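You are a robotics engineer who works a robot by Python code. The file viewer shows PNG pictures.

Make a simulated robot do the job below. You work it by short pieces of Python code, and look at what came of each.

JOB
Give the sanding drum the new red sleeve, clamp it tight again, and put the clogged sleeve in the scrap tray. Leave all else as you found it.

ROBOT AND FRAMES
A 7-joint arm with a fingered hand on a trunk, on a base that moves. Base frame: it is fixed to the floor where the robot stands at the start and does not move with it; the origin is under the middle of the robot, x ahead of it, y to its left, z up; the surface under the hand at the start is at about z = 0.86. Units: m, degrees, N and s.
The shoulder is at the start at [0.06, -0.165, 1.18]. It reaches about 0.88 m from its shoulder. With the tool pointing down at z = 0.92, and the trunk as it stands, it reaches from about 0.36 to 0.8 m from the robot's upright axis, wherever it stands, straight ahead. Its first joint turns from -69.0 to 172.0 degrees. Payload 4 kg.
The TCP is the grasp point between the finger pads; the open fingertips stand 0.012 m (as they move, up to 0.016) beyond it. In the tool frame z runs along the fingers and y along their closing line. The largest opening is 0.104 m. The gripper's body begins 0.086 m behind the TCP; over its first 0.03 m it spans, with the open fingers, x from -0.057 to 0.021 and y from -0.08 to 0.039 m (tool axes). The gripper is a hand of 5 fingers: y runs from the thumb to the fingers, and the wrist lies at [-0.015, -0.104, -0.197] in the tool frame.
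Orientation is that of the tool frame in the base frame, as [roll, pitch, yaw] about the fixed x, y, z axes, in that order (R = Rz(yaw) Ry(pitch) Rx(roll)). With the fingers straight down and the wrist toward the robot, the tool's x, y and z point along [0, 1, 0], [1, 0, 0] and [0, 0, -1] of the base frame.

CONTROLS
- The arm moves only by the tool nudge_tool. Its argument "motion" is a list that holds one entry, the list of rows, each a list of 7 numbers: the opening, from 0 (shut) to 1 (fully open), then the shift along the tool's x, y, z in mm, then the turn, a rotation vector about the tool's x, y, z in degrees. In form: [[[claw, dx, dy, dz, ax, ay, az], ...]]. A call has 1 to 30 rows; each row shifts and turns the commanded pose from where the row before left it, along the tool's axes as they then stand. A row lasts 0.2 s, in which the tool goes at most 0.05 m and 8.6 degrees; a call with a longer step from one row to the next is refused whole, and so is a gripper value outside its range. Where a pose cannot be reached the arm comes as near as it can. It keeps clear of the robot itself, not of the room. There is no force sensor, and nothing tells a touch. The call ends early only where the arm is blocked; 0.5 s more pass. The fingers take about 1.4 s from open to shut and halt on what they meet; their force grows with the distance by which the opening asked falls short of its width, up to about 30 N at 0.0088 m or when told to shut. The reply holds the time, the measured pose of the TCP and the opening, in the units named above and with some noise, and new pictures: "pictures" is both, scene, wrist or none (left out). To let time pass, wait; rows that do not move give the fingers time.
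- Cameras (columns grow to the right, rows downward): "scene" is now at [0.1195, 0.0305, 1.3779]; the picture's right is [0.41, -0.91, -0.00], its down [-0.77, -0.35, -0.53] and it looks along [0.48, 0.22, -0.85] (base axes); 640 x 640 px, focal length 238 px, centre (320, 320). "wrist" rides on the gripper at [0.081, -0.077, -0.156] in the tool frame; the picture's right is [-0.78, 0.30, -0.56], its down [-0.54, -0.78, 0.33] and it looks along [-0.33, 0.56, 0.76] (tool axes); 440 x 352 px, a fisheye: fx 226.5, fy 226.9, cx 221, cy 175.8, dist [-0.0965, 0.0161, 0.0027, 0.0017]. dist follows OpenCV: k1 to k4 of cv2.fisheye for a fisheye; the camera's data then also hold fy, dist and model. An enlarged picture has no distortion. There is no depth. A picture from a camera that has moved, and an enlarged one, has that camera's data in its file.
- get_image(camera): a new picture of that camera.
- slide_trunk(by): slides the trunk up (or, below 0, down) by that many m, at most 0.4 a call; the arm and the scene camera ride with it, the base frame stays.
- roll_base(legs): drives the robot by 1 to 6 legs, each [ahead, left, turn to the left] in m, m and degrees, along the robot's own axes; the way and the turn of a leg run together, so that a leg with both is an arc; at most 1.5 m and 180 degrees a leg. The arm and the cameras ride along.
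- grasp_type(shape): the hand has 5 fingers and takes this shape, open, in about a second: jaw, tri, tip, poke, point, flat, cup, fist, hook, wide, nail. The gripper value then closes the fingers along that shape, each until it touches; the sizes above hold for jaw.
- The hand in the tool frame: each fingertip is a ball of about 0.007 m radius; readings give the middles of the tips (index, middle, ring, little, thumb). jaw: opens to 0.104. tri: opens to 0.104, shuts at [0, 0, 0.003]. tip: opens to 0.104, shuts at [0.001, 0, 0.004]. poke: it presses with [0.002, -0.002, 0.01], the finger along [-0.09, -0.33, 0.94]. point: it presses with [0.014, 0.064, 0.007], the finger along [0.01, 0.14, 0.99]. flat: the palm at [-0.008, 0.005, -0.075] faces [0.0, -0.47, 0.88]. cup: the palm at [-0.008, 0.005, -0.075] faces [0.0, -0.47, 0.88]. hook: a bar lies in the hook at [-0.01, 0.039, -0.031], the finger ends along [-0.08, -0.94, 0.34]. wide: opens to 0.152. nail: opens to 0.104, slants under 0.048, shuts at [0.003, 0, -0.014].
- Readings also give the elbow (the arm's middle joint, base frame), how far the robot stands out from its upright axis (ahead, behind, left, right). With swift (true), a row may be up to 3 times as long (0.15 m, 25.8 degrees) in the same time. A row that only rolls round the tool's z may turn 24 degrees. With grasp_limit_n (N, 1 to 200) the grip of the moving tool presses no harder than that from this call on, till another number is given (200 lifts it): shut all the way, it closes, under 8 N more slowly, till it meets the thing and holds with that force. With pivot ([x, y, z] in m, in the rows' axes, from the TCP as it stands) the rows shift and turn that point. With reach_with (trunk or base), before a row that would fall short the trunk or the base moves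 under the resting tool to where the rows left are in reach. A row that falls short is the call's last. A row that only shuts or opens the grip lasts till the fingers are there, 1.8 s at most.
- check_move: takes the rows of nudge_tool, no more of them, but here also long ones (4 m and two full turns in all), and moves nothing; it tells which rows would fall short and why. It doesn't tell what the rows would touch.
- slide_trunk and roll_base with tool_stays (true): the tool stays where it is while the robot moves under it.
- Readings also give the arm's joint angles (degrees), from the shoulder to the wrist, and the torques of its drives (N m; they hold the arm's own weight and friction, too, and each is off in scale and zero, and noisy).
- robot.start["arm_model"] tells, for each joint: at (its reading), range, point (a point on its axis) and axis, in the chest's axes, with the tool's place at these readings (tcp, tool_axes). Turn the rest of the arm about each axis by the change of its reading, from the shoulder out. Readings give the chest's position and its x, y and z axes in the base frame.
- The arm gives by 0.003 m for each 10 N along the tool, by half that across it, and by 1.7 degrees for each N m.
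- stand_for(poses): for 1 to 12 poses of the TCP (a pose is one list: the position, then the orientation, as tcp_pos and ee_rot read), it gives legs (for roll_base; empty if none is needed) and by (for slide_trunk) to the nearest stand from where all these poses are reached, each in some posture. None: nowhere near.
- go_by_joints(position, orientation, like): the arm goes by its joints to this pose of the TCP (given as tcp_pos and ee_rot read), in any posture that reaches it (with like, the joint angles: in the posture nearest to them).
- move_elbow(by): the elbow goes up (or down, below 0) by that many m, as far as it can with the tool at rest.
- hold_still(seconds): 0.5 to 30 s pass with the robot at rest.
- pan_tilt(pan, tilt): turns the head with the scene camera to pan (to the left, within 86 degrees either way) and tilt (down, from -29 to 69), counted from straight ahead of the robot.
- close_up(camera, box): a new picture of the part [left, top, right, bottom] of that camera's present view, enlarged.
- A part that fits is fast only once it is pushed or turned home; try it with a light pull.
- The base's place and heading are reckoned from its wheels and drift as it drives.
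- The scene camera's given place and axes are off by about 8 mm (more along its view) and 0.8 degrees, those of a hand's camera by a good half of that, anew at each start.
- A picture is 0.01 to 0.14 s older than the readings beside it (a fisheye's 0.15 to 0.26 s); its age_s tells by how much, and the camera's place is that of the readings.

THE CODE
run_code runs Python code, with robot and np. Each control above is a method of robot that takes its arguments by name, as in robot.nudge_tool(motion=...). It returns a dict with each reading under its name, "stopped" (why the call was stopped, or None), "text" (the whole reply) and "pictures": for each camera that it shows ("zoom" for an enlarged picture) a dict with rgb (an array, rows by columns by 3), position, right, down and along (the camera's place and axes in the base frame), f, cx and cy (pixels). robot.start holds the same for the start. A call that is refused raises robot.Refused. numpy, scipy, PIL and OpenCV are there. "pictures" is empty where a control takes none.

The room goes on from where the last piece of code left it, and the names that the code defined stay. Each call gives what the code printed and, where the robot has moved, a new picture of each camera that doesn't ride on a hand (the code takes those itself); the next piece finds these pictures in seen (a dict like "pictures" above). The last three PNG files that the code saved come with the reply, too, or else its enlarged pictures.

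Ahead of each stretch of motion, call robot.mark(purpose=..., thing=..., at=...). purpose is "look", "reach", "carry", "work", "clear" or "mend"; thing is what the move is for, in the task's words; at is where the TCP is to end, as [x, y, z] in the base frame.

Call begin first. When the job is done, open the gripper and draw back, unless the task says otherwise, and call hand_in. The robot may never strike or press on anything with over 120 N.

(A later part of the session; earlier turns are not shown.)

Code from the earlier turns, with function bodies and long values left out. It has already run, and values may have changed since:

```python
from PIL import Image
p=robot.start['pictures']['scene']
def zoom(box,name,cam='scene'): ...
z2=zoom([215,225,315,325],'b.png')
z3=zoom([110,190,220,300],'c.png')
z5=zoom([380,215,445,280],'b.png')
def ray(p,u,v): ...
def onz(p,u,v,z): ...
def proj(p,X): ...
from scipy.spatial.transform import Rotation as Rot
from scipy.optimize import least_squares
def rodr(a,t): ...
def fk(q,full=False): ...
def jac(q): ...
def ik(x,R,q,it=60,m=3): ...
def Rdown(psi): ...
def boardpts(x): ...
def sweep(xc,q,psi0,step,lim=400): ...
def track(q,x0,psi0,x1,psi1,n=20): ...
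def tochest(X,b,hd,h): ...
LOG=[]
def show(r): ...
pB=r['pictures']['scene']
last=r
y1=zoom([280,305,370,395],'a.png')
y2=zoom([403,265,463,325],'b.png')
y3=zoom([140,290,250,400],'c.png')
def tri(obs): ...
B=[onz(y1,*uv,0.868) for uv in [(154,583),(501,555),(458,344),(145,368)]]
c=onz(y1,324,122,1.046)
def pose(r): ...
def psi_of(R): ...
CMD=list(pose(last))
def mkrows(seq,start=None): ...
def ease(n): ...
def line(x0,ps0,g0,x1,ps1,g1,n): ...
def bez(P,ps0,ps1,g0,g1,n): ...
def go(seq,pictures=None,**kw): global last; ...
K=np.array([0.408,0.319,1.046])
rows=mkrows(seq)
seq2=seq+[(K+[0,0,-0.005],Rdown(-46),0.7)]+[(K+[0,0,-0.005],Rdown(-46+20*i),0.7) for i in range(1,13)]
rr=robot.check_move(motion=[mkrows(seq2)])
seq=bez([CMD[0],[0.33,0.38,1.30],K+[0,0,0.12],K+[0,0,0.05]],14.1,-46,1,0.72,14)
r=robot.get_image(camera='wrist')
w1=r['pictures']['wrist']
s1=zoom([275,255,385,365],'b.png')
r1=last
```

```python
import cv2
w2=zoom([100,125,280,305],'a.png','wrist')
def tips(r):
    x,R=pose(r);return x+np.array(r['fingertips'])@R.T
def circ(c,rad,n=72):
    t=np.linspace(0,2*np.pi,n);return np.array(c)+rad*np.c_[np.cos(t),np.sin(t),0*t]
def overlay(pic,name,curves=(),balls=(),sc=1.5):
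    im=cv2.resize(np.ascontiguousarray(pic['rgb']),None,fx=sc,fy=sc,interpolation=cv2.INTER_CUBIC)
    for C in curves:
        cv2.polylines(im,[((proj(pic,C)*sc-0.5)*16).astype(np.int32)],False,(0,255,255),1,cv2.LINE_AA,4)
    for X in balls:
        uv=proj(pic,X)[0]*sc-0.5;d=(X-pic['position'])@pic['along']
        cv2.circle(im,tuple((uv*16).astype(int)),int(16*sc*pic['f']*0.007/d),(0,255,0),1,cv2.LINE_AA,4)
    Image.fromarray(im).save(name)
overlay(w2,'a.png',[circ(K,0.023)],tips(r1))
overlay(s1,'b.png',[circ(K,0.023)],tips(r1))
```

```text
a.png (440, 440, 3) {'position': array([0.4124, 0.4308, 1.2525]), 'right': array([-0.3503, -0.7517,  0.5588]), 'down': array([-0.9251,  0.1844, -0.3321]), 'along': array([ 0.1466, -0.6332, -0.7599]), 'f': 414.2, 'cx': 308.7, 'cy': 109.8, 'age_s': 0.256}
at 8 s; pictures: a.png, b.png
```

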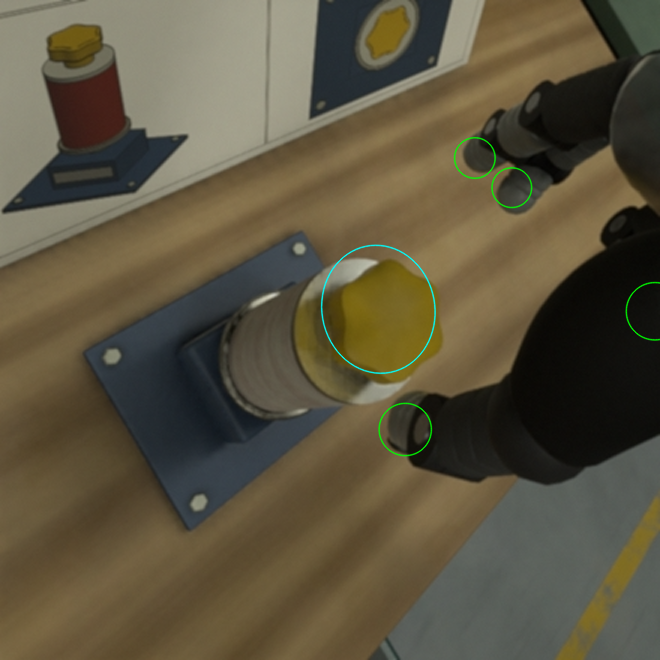

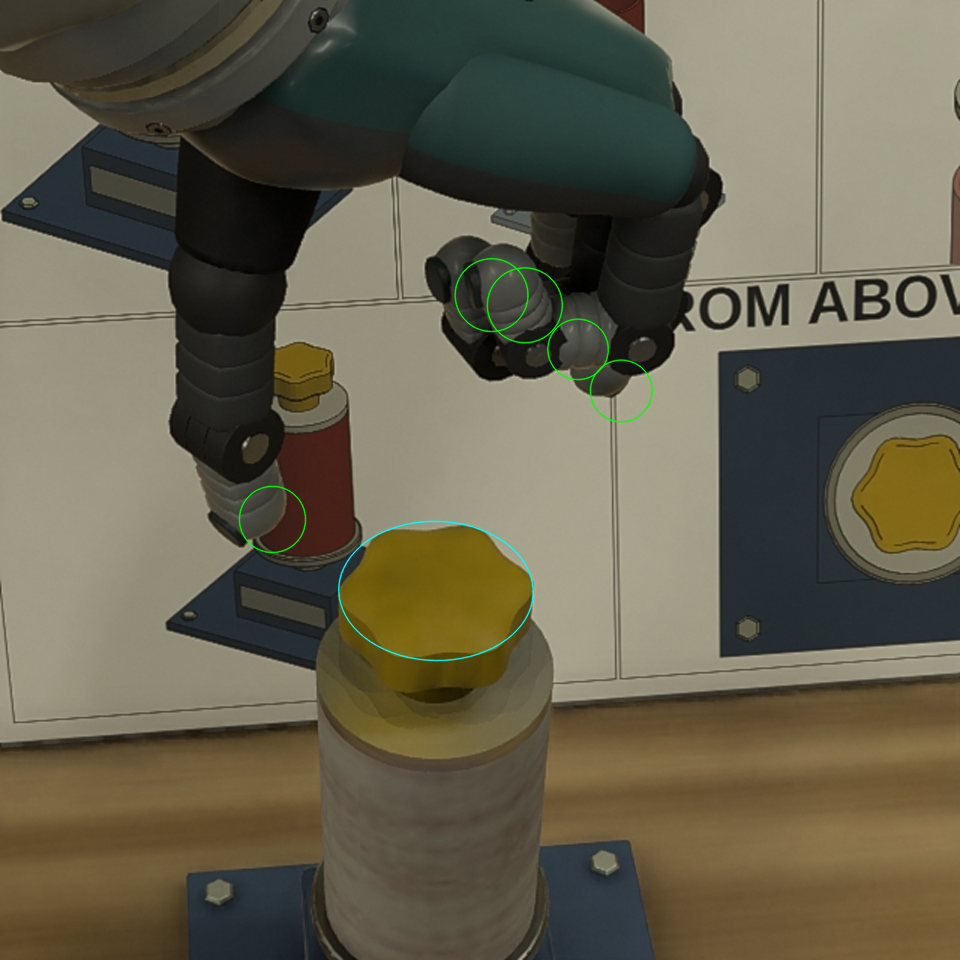

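```python
w3=zoom([150,195,230,275],'a.png','wrist')
w4=zoom([205,140,275,210],'b.png','wrist')
s2=zoom([292,283,352,343],'c.png')
def up(pic,name,sc=2):
    Image.fromarray(cv2.resize(np.ascontiguousarray(pic['rgb']),None,fx=sc,fy=sc,interpolation=cv2.INTER_CUBIC)).save(name)
overlay(w3,'a.png',[],tips(r1),2);overlay(w4,'b.png',[],tips(r1),2);overlay(s2,'c.png',[],tips(r1),1.5)
print(proj(w3,tips(r1))*2,proj(w4,tips(r1))*2,proj(s2,tips(r1))*1.5)
```

```text
a.png (440, 440, 3) {'position': array([0.4124, 0.4308, 1.2525]), 'right': array([-0.3503, -0.7517,  0.5588]), 'down': array([-0.9251,  0.1844, -0.3321]), 'along': array([ 0.1466, -0.6332, -0.7599]), 'f': 1055.0, 'cx': 386.5, 'cy': -89.7, 'age_s': 0.256}
b.png (440, 440, 3) {'position': array([0.4124, 0.4308, 1.2525]), 'right': array([-0.3503, -0.7517,  0.5588]), 'down': array([-0.9251,  0.1844, -0.3321]), 'along': array([ 0.1466, -0.6332, -0.7599]), 'f': 1378.5, 'cx': 99.1, 'cy': 225.0, 'age_s': 0.256}
c.png (640, 640, 3) {'position': array([0.0676, 0.2755, 1.3971]), 'right': array([ 0.1552, -0.9879, -0.0011]), 'down': array([-0.6996, -0.1091, -0.7062]), 'along': array([ 0.6975,  0.1104, -0.7081]), 'f': 2534.8, 'cx': 298.7, 'cy': 394.7, 'age_s': 0.021}
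[[ 813.2142 -201.9765]
 [ 938.7584 -101.2185]
 [1424.978   318.4778]
 [1594.5516  397.8348]
 [ 576.7607  720.0837]] [[ 250.7453  420.5008]
 [ 414.7857  552.1547]
 [1050.0973 1100.5446]
 [1271.6682 1204.2353]
 [ -58.2132 1625.297 ]] [[787.9768 192.5988]
 [867.2259 268.8912]
 [629.3263  93.1352]
 [690.283  111.7588]
 [227.6899 504.3264]]
at 8 s; pictures: a.png, b.png, c.png
```

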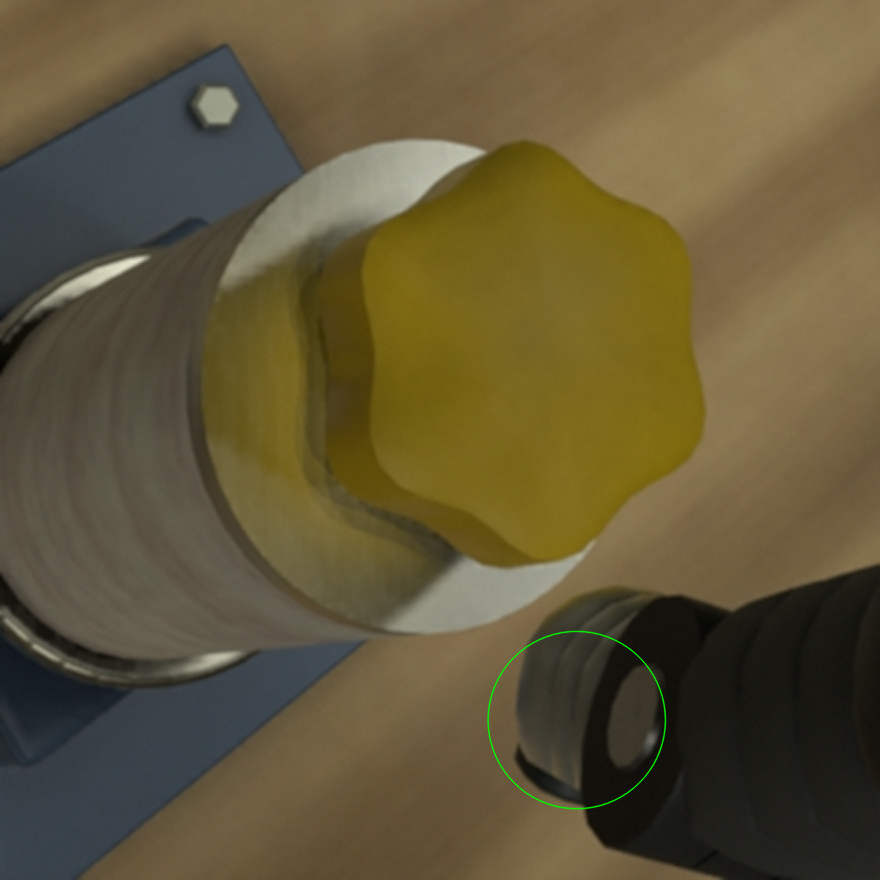

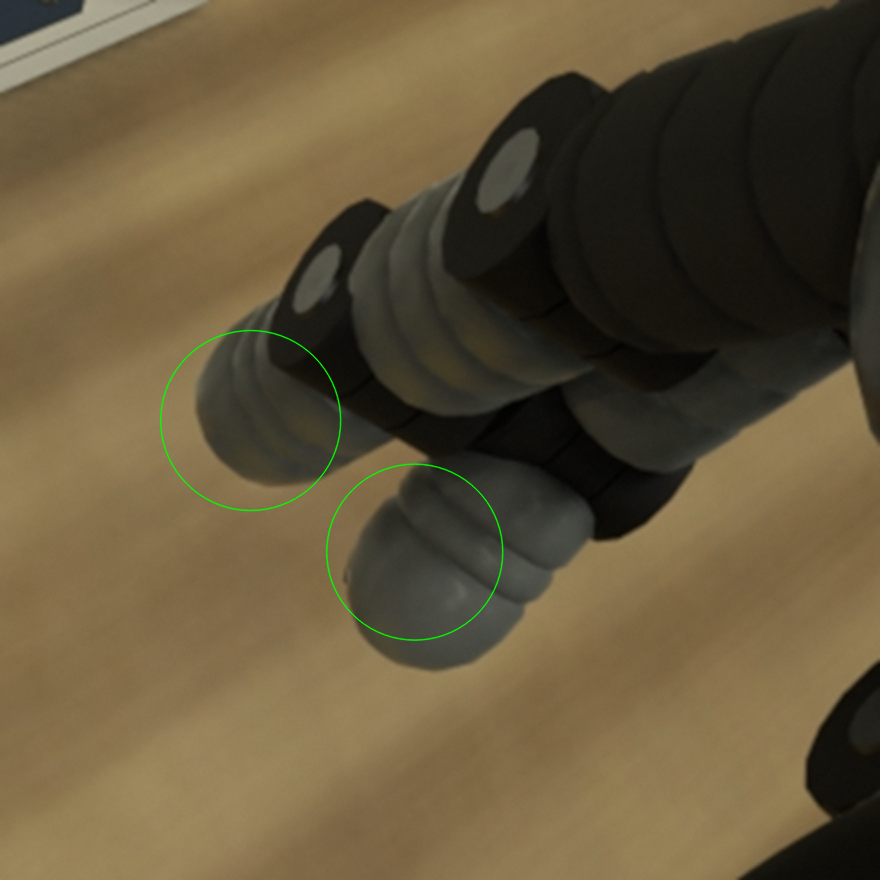

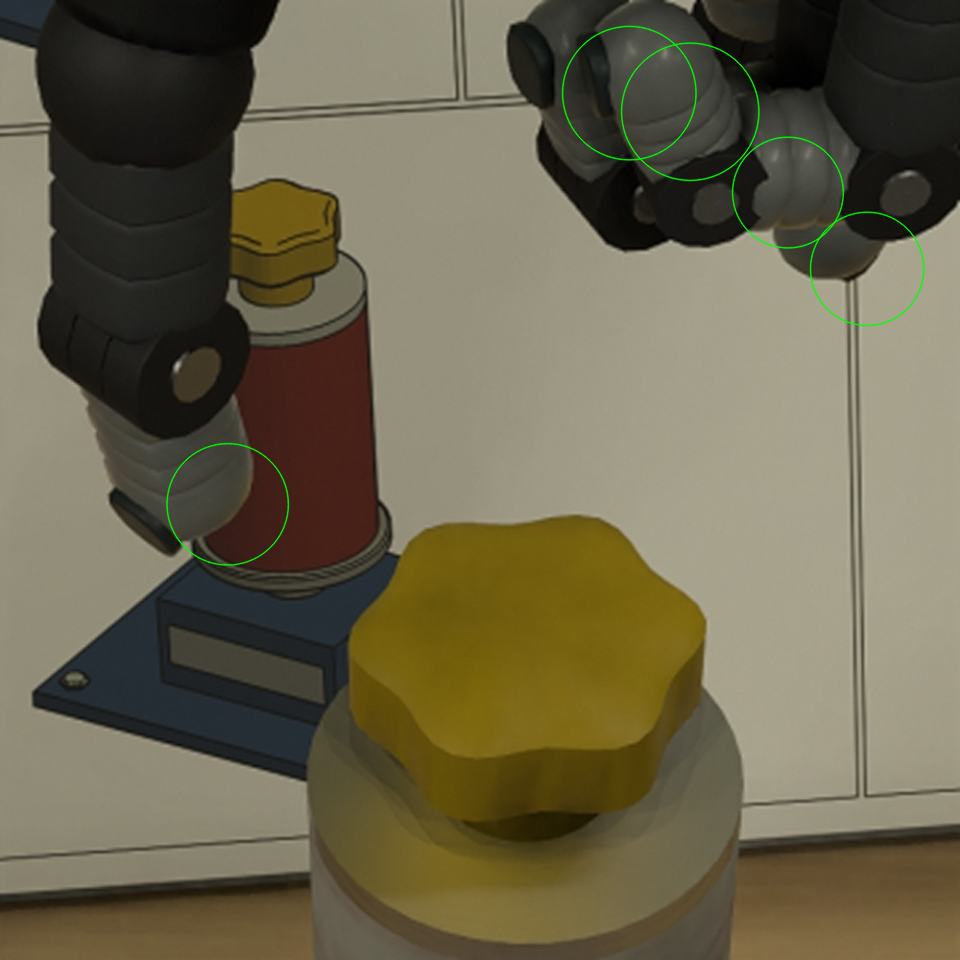

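```python
print(tri([(w3,536/2,348/2),(s2,529/1.5,634/1.5)]))
Kc,e=tri([(w3,(536-21.5)/2,(348-1)/2),(s2,(529+37)/1.5,(634+34)/1.5)]);print(Kc,e)
def shifted(pic,du,dv):
    q=dict(pic);q['cx']=pic['cx']+du*pic['f'];q['cy']=pic['cy']+dv*pic['f'];return q
s1c=shifted(s1,-37/3802,-34/3802);w2c=shifted(w2,0.0102,0.0004)
cur=[circ(Kc,0.023),circ(Kc-[0,0,0.014],0.023),circ(Kc-[0,0,0.026],0.029),circ(Kc-[0,0,0.030],0.029),circ(Kc-[0,0,0.125],0.034)]
overlay(s1c,'a.png',cur,tips(r1));overlay(w2c,'b.png',cur,tips(r1),2)
```

```text
(array([0.4025, 0.3184, 1.0508]), [0.0004, 0.0004])
[0.4038 0.3149 1.0426] [0.0019, 0.0019]
at 8 s; pictures: a.png, b.png
```

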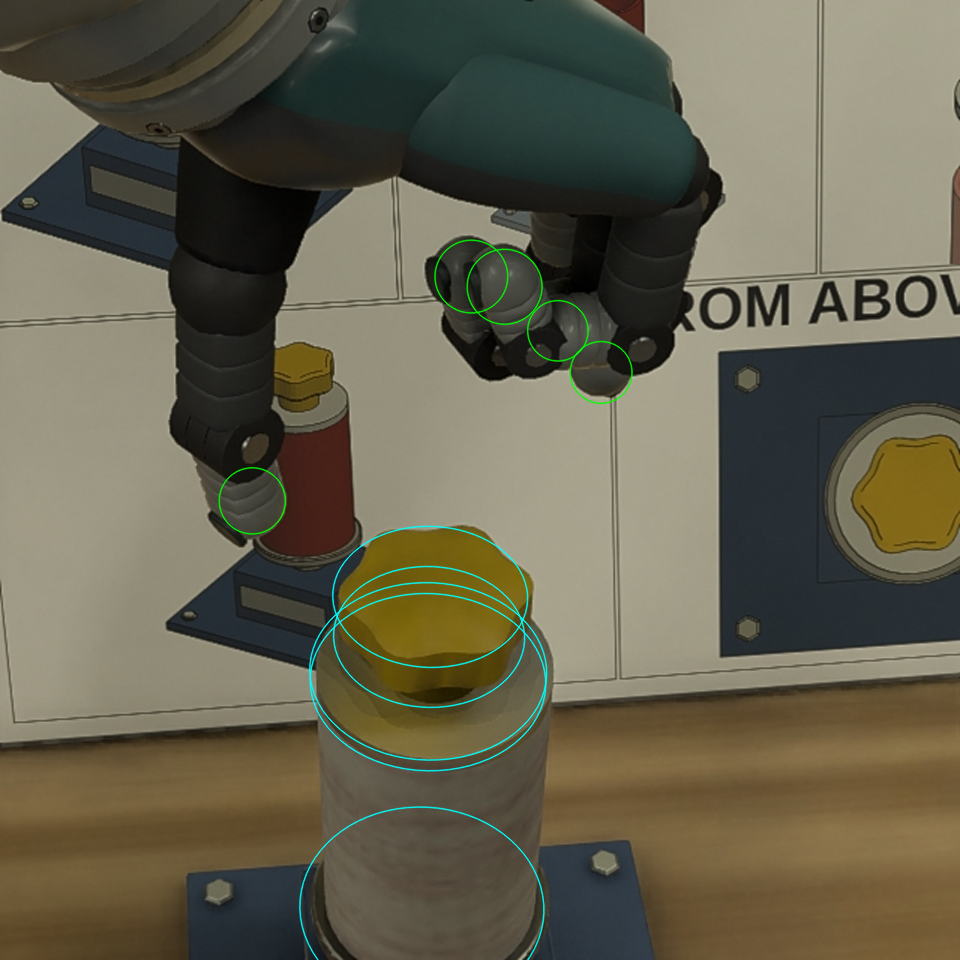

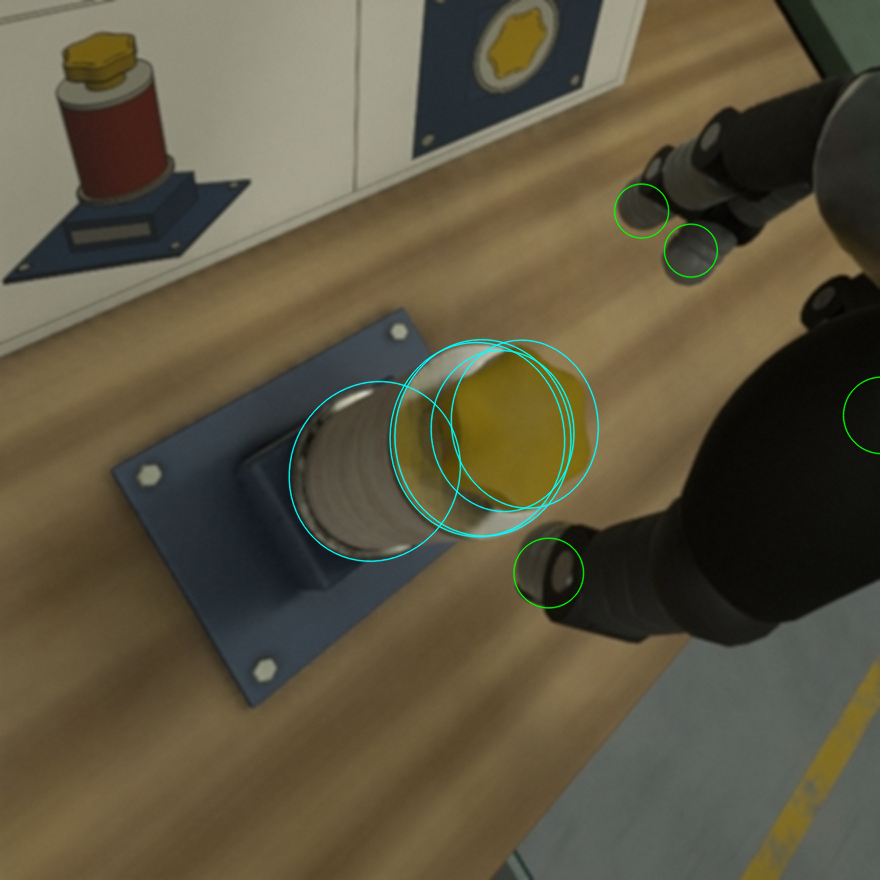

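```python
sb=zoom([255,215,430,390],'a.png')
wb=zoom([15,0,265,250],'b.png','wrist')
up(wb,'b.png',2)
up(sb,'a.png',1.5)
sd=robot.close_up(camera='scene',box=[280,305,370,395])['pictures']['zoom']
Image.fromarray(sd['rgb']).save('c.png')
```

```text
a.png (640, 640, 3) {'position': array([0.0676, 0.2755, 1.3971]), 'right': array([ 0.1552, -0.9879, -0.0011]), 'down': array([-0.6996, -0.1091, -0.7062]), 'along': array([ 0.6975,  0.1104, -0.7081]), 'f': 869.1, 'cx': 237.7, 'cy': 384.0, 'age_s': 0.021}
b.png (440, 440, 3) {'position': array([0.4124, 0.4308, 1.2525]), 'right': array([-0.3503, -0.7517,  0.5588]), 'down': array([-0.9251,  0.1844, -0.3321]), 'along': array([ 0.1466, -0.6332, -0.7599]), 'f': 160.8, 'cx': 344.7, 'cy': 344.7, 'age_s': 0.256}
at 8 s; pictures: b.png, a.png, c.png
```

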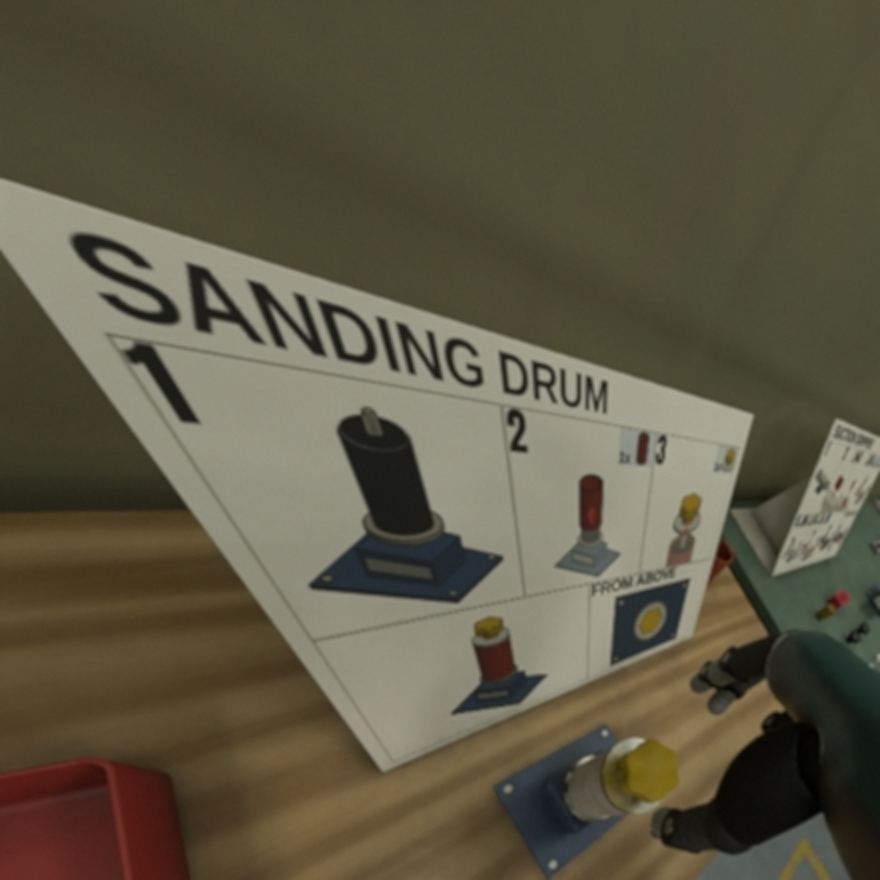

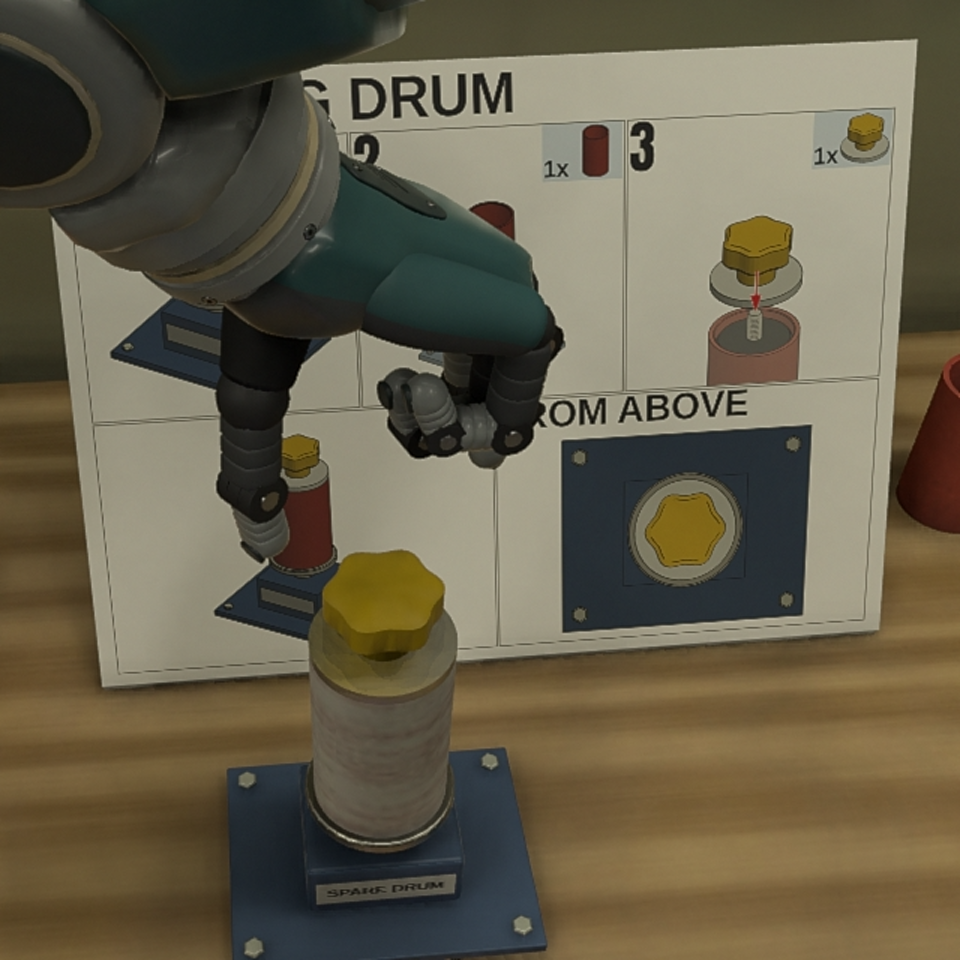

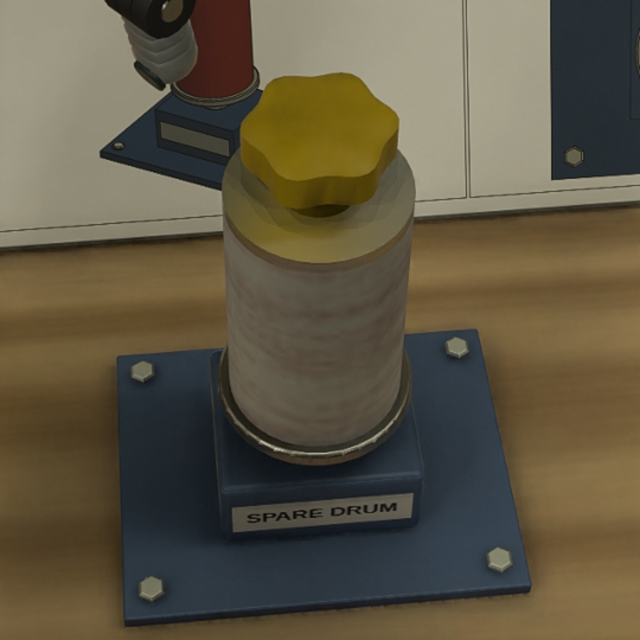

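```python
def corr(pic,e):
    q=dict(pic);Rc=np.c_[pic['right'],pic['down'],pic['along']]
    Rc=Rot.from_matrix(Rc).as_matrix()
    q['position']=pic['position']+Rc@e[:3];Rn=Rc@Rot.from_rotvec(e[3:]).as_matrix()
    q['right'],q['down'],q['along']=Rn.T;return q
OBS=[] # (pic,cam,view,point,u,v,sigma_m)
def add(pic,cam,view,sc,sig,**pts):
    for k,(u,v) in pts.items(): OBS.append((pic,cam,view,k,u/sc,v/sc,sig))
add(sd,'s','s1',1,0.0003,bFL=(151,587),bFR=(499,558),bBR=(456,347),bBL=(142,370))
add(s2,'s','s1',1.5,0.0004,knob=(529,634))
add(sb,'s','s1',1.5,0.0008,cBL=(103,687),cTR=(917,39),cBR=(879,630),g1=(94,424),a1=(580,457),a2=(793,443),a3=(787,600),a4=(580,614))
add(w2,'w','w1',2,0.0004,bBR=(399,331),bBL=(149,475),bFL=(264,670))
add(w2,'w','w1',2,0.0008,a4=(428,140),a3=(575,80),cBR=(624,82))
add(w3,'w','w1',2,0.0004,knob=(536,348),bBR=(215,106))
add(wb,'w','w1',2,0.0015,cBL=(386,771),cTR=(754,414),g1=(316,640),a1=(621,603),a2=(682,588))
tp=tips(r1);FIX={}
FIX.update(t1i=tp[0],t1m=tp[1],t1t=tp[4],t1l=tp[3])
add(w4,'w','w1',2,0.0012,t1i=(280,402),t1m=(435,585));add(w3,'w','w1',2,0.0015,t1t=(605,710))
add(s2,'s','s1',1.5,0.0013,t1m=(830,225),t1t=(190,480),t1l=(655,62))
INIT=dict(cBL=[0.491,0.485,0.862],cTR=[0.743,0.102,1.128],cBR=[0.593,0.066,0.862],g1=[0.55,0.49,0.98],a1=[0.6,0.22,0.96],a2=[0.63,0.12,0.96],a3=[0.59,0.11,0.88],a4=[0.57,0.21,0.88])
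def BA(verbose=True):
    global ES,EW,DR,PTS,EV
    names=[n for n in INIT if any(o[3]==n for o in OBS)];views=sorted({o[2] for o in OBS})
    def unpack(x):
        es,ew,d=x[:6],x[6:12],x[12:19];P=dict(FIX);k=19
        for n in names:P[n]=x[k:k+3];k+=3
        ev={}
        for v in views:ev[v]=x[k:k+6];k+=6
        n=np.array([np.cos(d[3]),np.sin(d[3]),0]);l=np.array([-n[1],n[0],0]);c=d[:3]
        P.update(bFL=c-n*d[4]+l*d[5],bFR=c-n*d[4]-l*d[5],bBR=c+n*d[4]-l*d[5],bBL=c+n*d[4]+l*d[5],knob=np.array([c[0],c[1],d[6]]))
        return es,ew,d,P,ev
    def res(x):
        es,ew,d,P,ev=unpack(x);out=[];cache={}
        for pic,cam,view,k,u,v,sig in OBS:
            if id(pic) not in cache:cache[id(pic)]=corr(pic,(es if cam=='s' else ew)+ev[view])
            c=cache[id(pic)];dep=(P[k]-c['position'])@c['along']
            out+=list((proj(c,P[k])[0]-[u,v])/c['f']*dep/sig)
        out+=list(es/[.005,.005,.008,.009,.009,.009])+list(ew/[.003,.003,.004,.005,.005,.005])
        for v in views: out+=list(ev[v]/[.0003,.0003,.0003,.001,.001,.001])
        out.append((P['cBL'][2]-P['cBR'][2])/0.0005)
        return np.array(out)
    x0=np.r_[np.zeros(12),0.406,0.317,0.868,0.24,0.045,0.06,1.045,np.ravel([INIT[n] for n in names]),np.zeros(6*len(views))]
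    s=least_squares(res,x0,x_scale=0.002,loss='soft_l1',f_scale=2)
    ES,EW,DR,PTS,EV=unpack(s.x);sdv=np.sqrt(np.diag(np.linalg.inv(s.jac.T@s.jac)))
    print('scene',ES,'\nwrist',EW,'\ndrum',DR,'\nsd',sdv[:19],'cost',s.cost,len(s.fun))
    if verbose:
        for i,o in enumerate(OBS):
            if np.abs(s.fun[2*i:2*i+2]).max()>1.5:print(o[2],o[3],s.fun[2*i:2*i+2].round(1))
        print(PTS['cBL'],PTS['cBR'])
BA()
```

```text
scene [-0.0016 -0.0001  0.0071 -0.0108  0.0111  0.01  ] 
wrist [-0.0008 -0.0009 -0.002   0.0043 -0.0024 -0.0031] 
drum [0.4039 0.3148 0.8685 0.232  0.0447 0.0597 1.0425] 
sd [0.0019 0.0022 0.0052 0.0048 0.004  0.0038 0.001  0.0011 0.0022 0.0033 0.0034 0.0038 0.0009 0.0008 0.0039 0.005  0.0006 0.0008 0.0016] cost 17.723167592001076 89
w1 a2 [ 1.5 -2.8]
w1 t1i [-0.8  2.8]
[0.4817 0.4686 0.8668] [0.58   0.0638 0.8667]
at 8 s; pictures: none, as the robot has not moved
```

```python
AXY=np.array([0.404,0.315]);ZK=1.0425
def P3(z,xy=None): return np.r_[AXY if xy is None else xy,z]
seq=bez([CMD[0],P3(1.07),P3(1.038)],-46,-46.5,0.72,0.6,4)
r=go(seq);print(r['fingertips']);r2=r
def wz(box): return robot.close_up(camera='wrist',box=box)['pictures']['zoom']
def sz(box): return robot.close_up(camera='scene',box=box)['pictures']['zoom']
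w5=wz([115,115,295,295]);s3=sz([295,295,355,355]);s3b=sz([280,305,370,395])
cur=[circ(P3(ZK),0.0225),circ(P3(ZK-0.014),0.0225),circ(P3(ZK-0.026),0.028)]
overlay(corr(w5,EW),'a.png',cur,tips(r),2);overlay(corr(s3,ES),'b.png',cur,tips(r))
```

```text
t 9.3 pos [0.4015 0.3146 1.0391] psi -46.3 err mm [-2.5 -0.4  1.1] rot [0.07 0.07 0.2 ] w 0.0617
   q [127.5, 16.9, -121.1, 111.7, 96.1, -92.0, 143.1] tq [13.09, 1.4, 4.47, -3.43, -0.55, -0.5, -0.01] chest z 1.1804
[[0.0083, 0.0379, 0.0039], [-0.0091, 0.0374, 0.0042], [-0.0257, -0.0073, -0.0555], [-0.0356, -0.0083, -0.0622], [0.0004, -0.0391, 0.0028]]
at 9 s; pictures: scene, a.png, b.png
```

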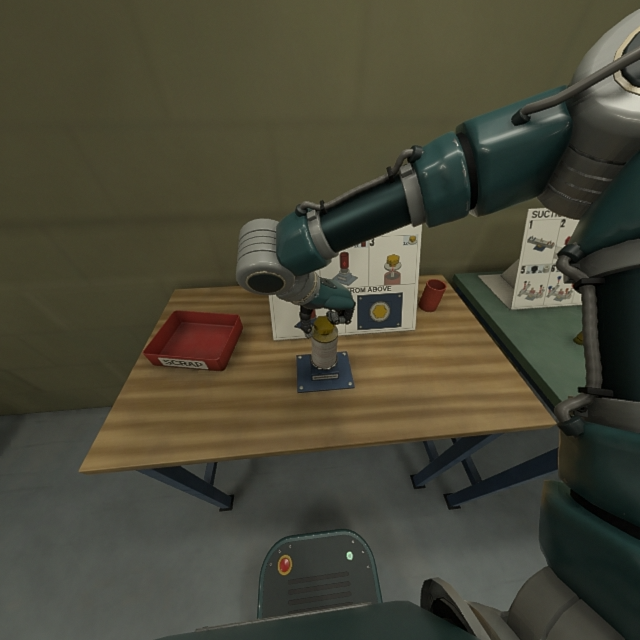

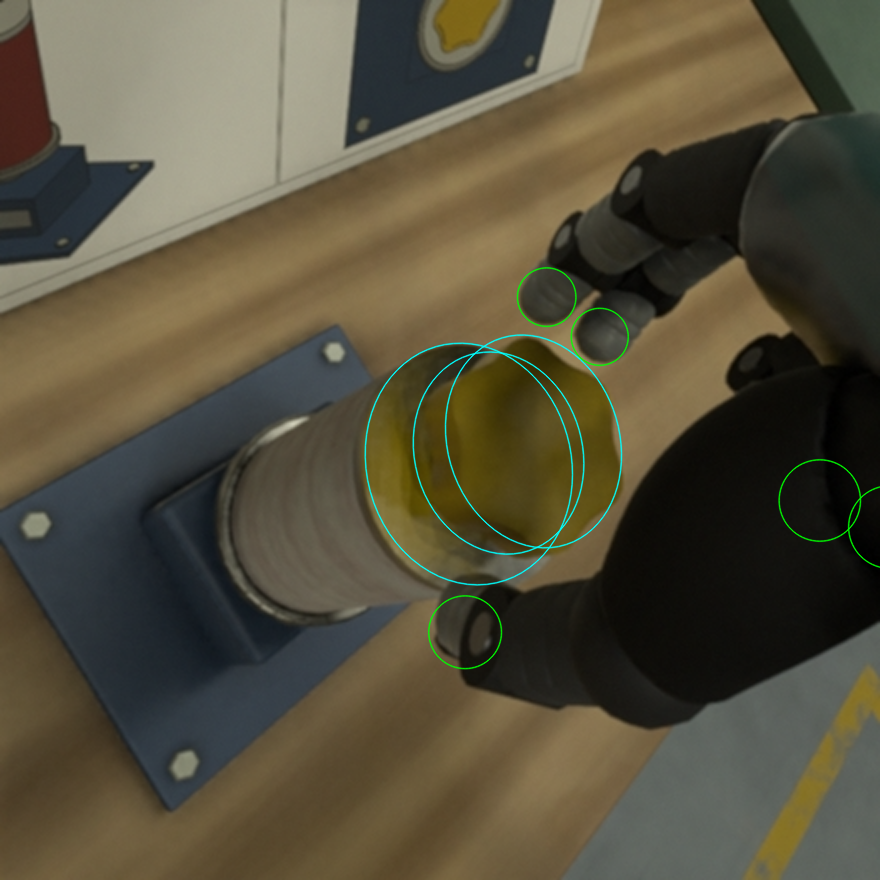

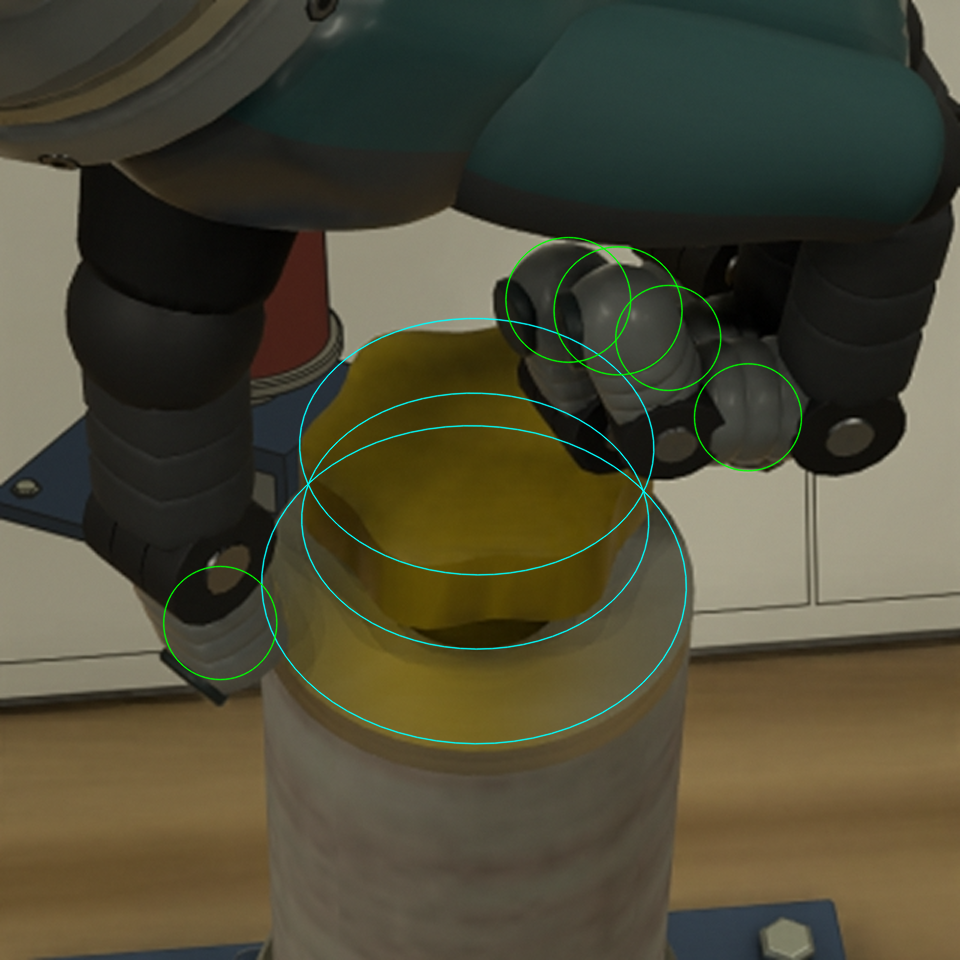

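```python
rs=[robot.get_image(camera='wrist') for _ in range(5)]
print(rs[0]['text'])
for q in rs: print(q.get('tcp_pos'),q.get('ee_rot'),q.get('joint torques'),q['pictures']['wrist']['position'],q['pictures']['wrist']['along'])
print(w5['position'],w5['along'])
for rr in (robot.start,r1,r2):
    x,R=pose(rr);xc,Rc=fk(rr['joint angles']);C=np.array(rr['chest axes']).T
    print(x-(C@xc+rr['chest position']))
```

```text
taken
None None None [0.4082 0.4261 1.1932] [ 0.14   -0.6343 -0.7603]
None None None [0.4082 0.4261 1.1932] [ 0.14   -0.6343 -0.7603]
None None None [0.4082 0.4261 1.1932] [ 0.14   -0.6343 -0.7603]
None None None [0.4082 0.4261 1.1932] [ 0.14   -0.6343 -0.7603]
None None None [0.4082 0.4261 1.1932] [ 0.14   -0.6343 -0.7603]
[0.4082 0.4261 1.1932] [ 0.14   -0.6343 -0.7603]
[ 0.0019 -0.0004 -0.0006]
[ 0.0013 -0.0009 -0.0005]
[0.0009 0.0001 0.0005]
at 9 s; pictures: none, as the robot has not moved
```

```python
robot.mark(purpose='work',thing='clamp knob: unscrew',at=list(P3(1.038)))
r=go([(P3(1.038),Rdown(-46.5),0.0)],pictures='wrist');print(r['fingertips']);r3=r
w=r['pictures']['wrist'];x,R=pose(r);print(R.T@(w['position']-x),R.T@w['along'],R.T@w['right'])
w6=wz([115,115,295,295]);s4=sz([280,305,370,395])
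print(R.T@(w6['position']-x),R.T@w6['along'])
overlay(corr(w6,EW),'a.png',[],tips(r),2)
r=go([(P3(1.038),Rdown(-46.5+a),0.0) for a in (4,10,18,28,40)],pictures='wrist');print(r['fingertips']);r4=r
w=r['pictures']['wrist'];x,R=pose(r);print(R.T@(w['position']-x),R.T@w['along'],R.T@w['right'])
w7=wz([115,115,295,295]);s5=sz([280,305,370,395])
overlay(corr(w7,EW),'b.png',[],tips(r),2);up(s5,'c.png',1.5)
```

```text
t 12.0 pos [0.4017 0.3143 1.039 ] psi -46.4 err mm [-2.3 -0.7  1. ] rot [-0.07  0.21  0.1 ] w 0.0324
   q [127.5, 16.9, -121.0, 111.6, 96.1, -92.1, 143.1] tq [14.49, -0.2, 6.02, -2.77, -0.35, -0.23, 0.1] chest z 1.1815
[[0.0085, 0.0245, 0.0038], [-0.0091, 0.0236, 0.0039], [-0.0253, -0.0046, -0.0655], [-0.0374, -0.0057, -0.069], [-0.0006, -0.0264, 0.0036]]
[ 0.0813 -0.0763 -0.1543] [-0.3339  0.5567  0.7606] [-0.7751  0.297  -0.5577]
[ 0.0813 -0.0763 -0.1543] [-0.3339  0.5567  0.7606]
t 13.5 pos [0.4039 0.312  1.0385] psi -6.8 err mm [-0.1 -3.   0.5] rot [-0.2   0.02 -0.3 ] w 0.0301
   q [129.8, 28.5, -121.4, 124.2, 77.8, -76.4, 114.0] tq [13.37, -1.75, 7.67, -2.1, -0.86, 1.13, 0.2] chest z 1.179
[[0.0085, 0.0245, 0.0038], [-0.0086, 0.0225, 0.0038], [-0.025, -0.0045, -0.0654], [-0.0368, -0.0056, -0.0712], [0.0012, -0.0249, 0.0031]]
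[ 0.0808 -0.0776 -0.1563] [-0.337   0.5547  0.7607] [-0.7764  0.2933 -0.5578]
at 13 s; pictures: scene, a.png, b.png, c.png
```

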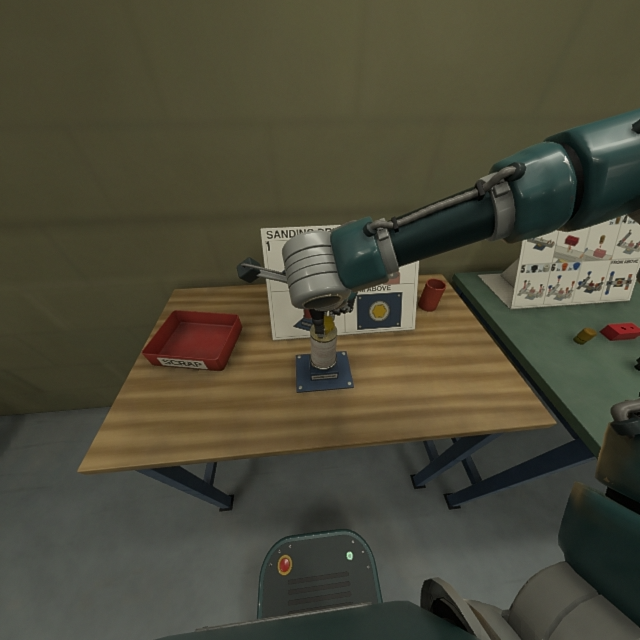

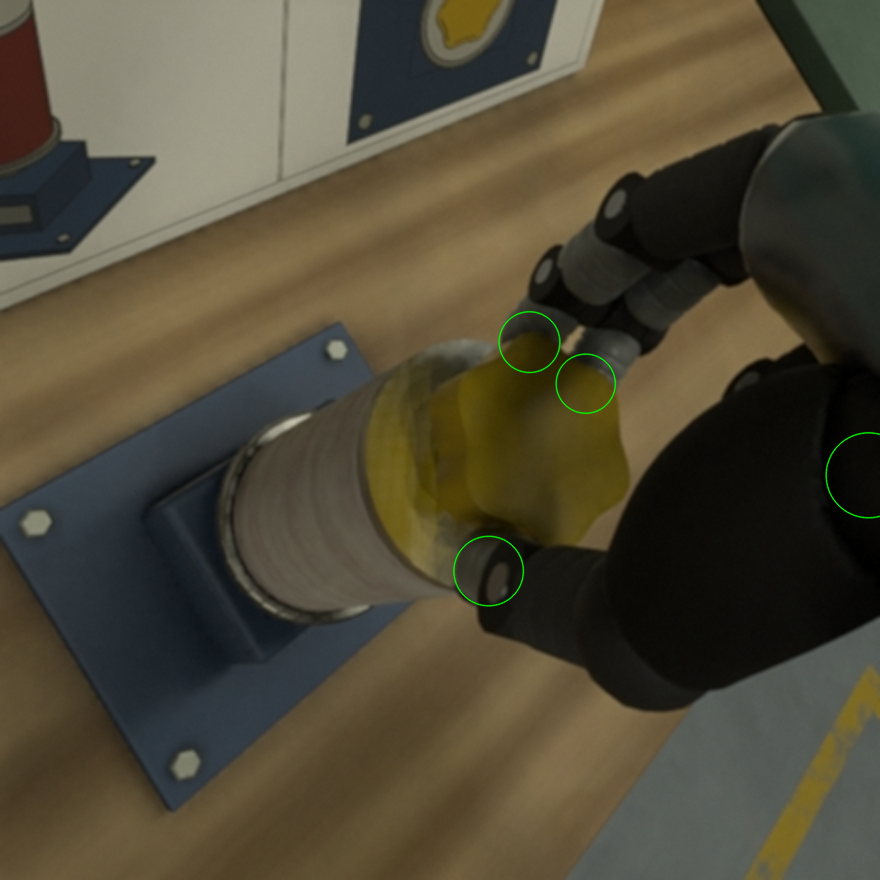

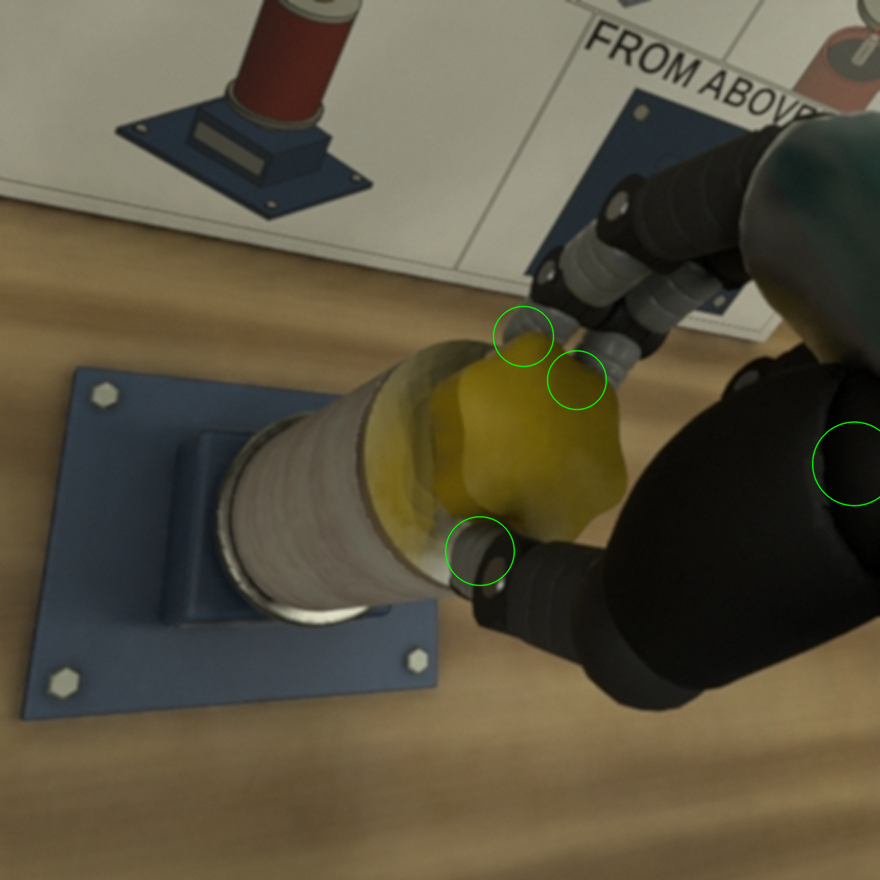

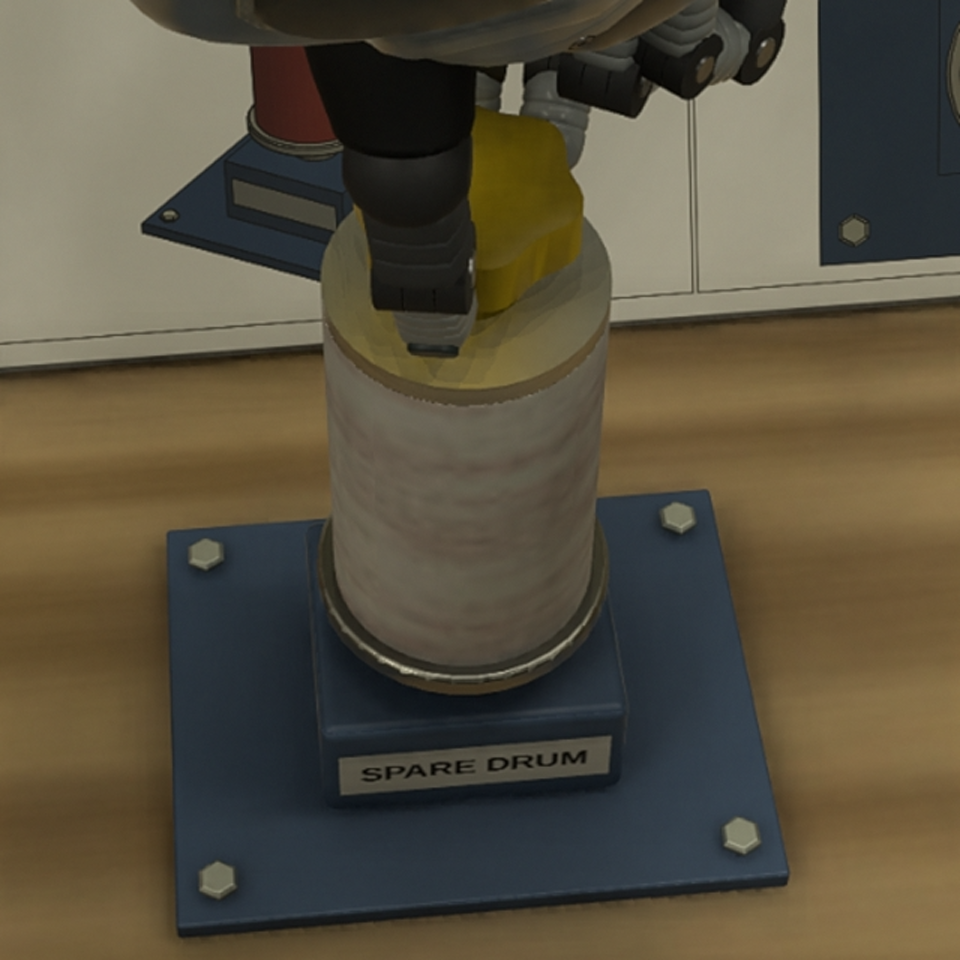

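```python
CT=[] # camera-in-tool samples
def camR(w): return Rot.from_matrix(np.c_[w['right'],w['down'],w['along']]).as_matrix()
def addct(r,w):
    x,R=pose(r);CT.append((R.T@(w['position']-x),R.T@camR(w)))
for rr,w in ((r1,w1),(r2,w5),(r3,w6),(r4,w7)):addct(rr,w)
def tcpw(w):
    Rct=Rot.from_matrix([c[1] for c in CT]).mean().as_matrix();R=camR(w)@Rct.T
    pc=(np.sum([c[0] for c in CT],0)+4*np.array([0.081,-0.077,-0.156]))/(len(CT)+4)
    return w['position']-R@pc,R
for w in (w1,w5,w6,w7):
    x,R=tcpw(w);print(x,psi_of(R),R[:,2])
def gow(seq,**kw):
    r=go(seq,pictures='wrist',**kw);w=r['pictures']['wrist'];addct(r,w);x,R=tcpw(w)
    print('   by cam',x,'psi %.2f'%psi_of(R),'z axis',R[:,2],'err mm',((x-seq[-1][0])*1000).round(1));return r
def stroke(ps0,ps1,z0,z1,g,step=22,xy=None):
    D=ps1-ps0;n=int(np.ceil(abs(D)/step))+1
    wts=np.ones(n);wts[0]=wts[-1]=0.5;s=np.cumsum(wts)/wts.sum()
    return [(P3(z0+(z1-z0)*t,xy),Rdown(ps0+D*t),g) for t in s]
seq=stroke(-6.5,193.5,1.038,1.0395,0.0,20)
print(robot.check_move(motion=[mkrows(seq)])['text'])
r=gow(seq);r5=r;print(r['fingertips'])
w8=wz([115,115,295,295]);s6=sz([280,305,370,395])
up(w8,'a.png',2);up(s6,'b.png',1.5)
```

```text
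[0.4077 0.319  1.097 ] -45.82843705688424 [-0.0004 -0.0009 -1.    ]
[0.4023 0.3143 1.0378] -46.237848102876555 [-0.0031 -0.0009 -1.    ]
[0.4024 0.314  1.0377] -46.27226505770112 [-0.0036 -0.0008 -1.    ]
[0.4028 0.3116 1.0392] -6.961853922606574 [-0.0009 -0.0034 -1.    ]
every row is in reach
fingertips at the last pose, as now bent (base frame): [[0.38, 0.3, 1.036], [0.378, 0.318, 1.036], [0.4, 0.339, 1.106], [0.398, 0.351, 1.112], [0.427, 0.319, 1.038]]
t 16.4 pos [0.4027 0.3151 1.0388] psi -166.6 err mm [-1.3  0.1 -0.7] rot [ 0.44 -0.1  -0.1 ] w 0.029
   q [99.5, 24.3, -94.6, 79.0, 130.2, -110.6, -118.8] tq [17.54, 0.58, 6.63, 0.19, 1.11, -1.14, 0.11] chest z 1.1809
   by cam [0.4028 0.3152 1.0383] psi -166.66 z axis [ 0.0031  0.007  -1.    ] err mm [-1.2  0.2 -1.2]
[[0.0091, 0.0244, 0.004], [-0.01, 0.0216, 0.0036], [-0.025, -0.0045, -0.0654], [-0.0368, -0.0056, -0.0712], [0.0011, -0.0257, 0.0027]]
at 16 s; pictures: scene, a.png, b.png
```

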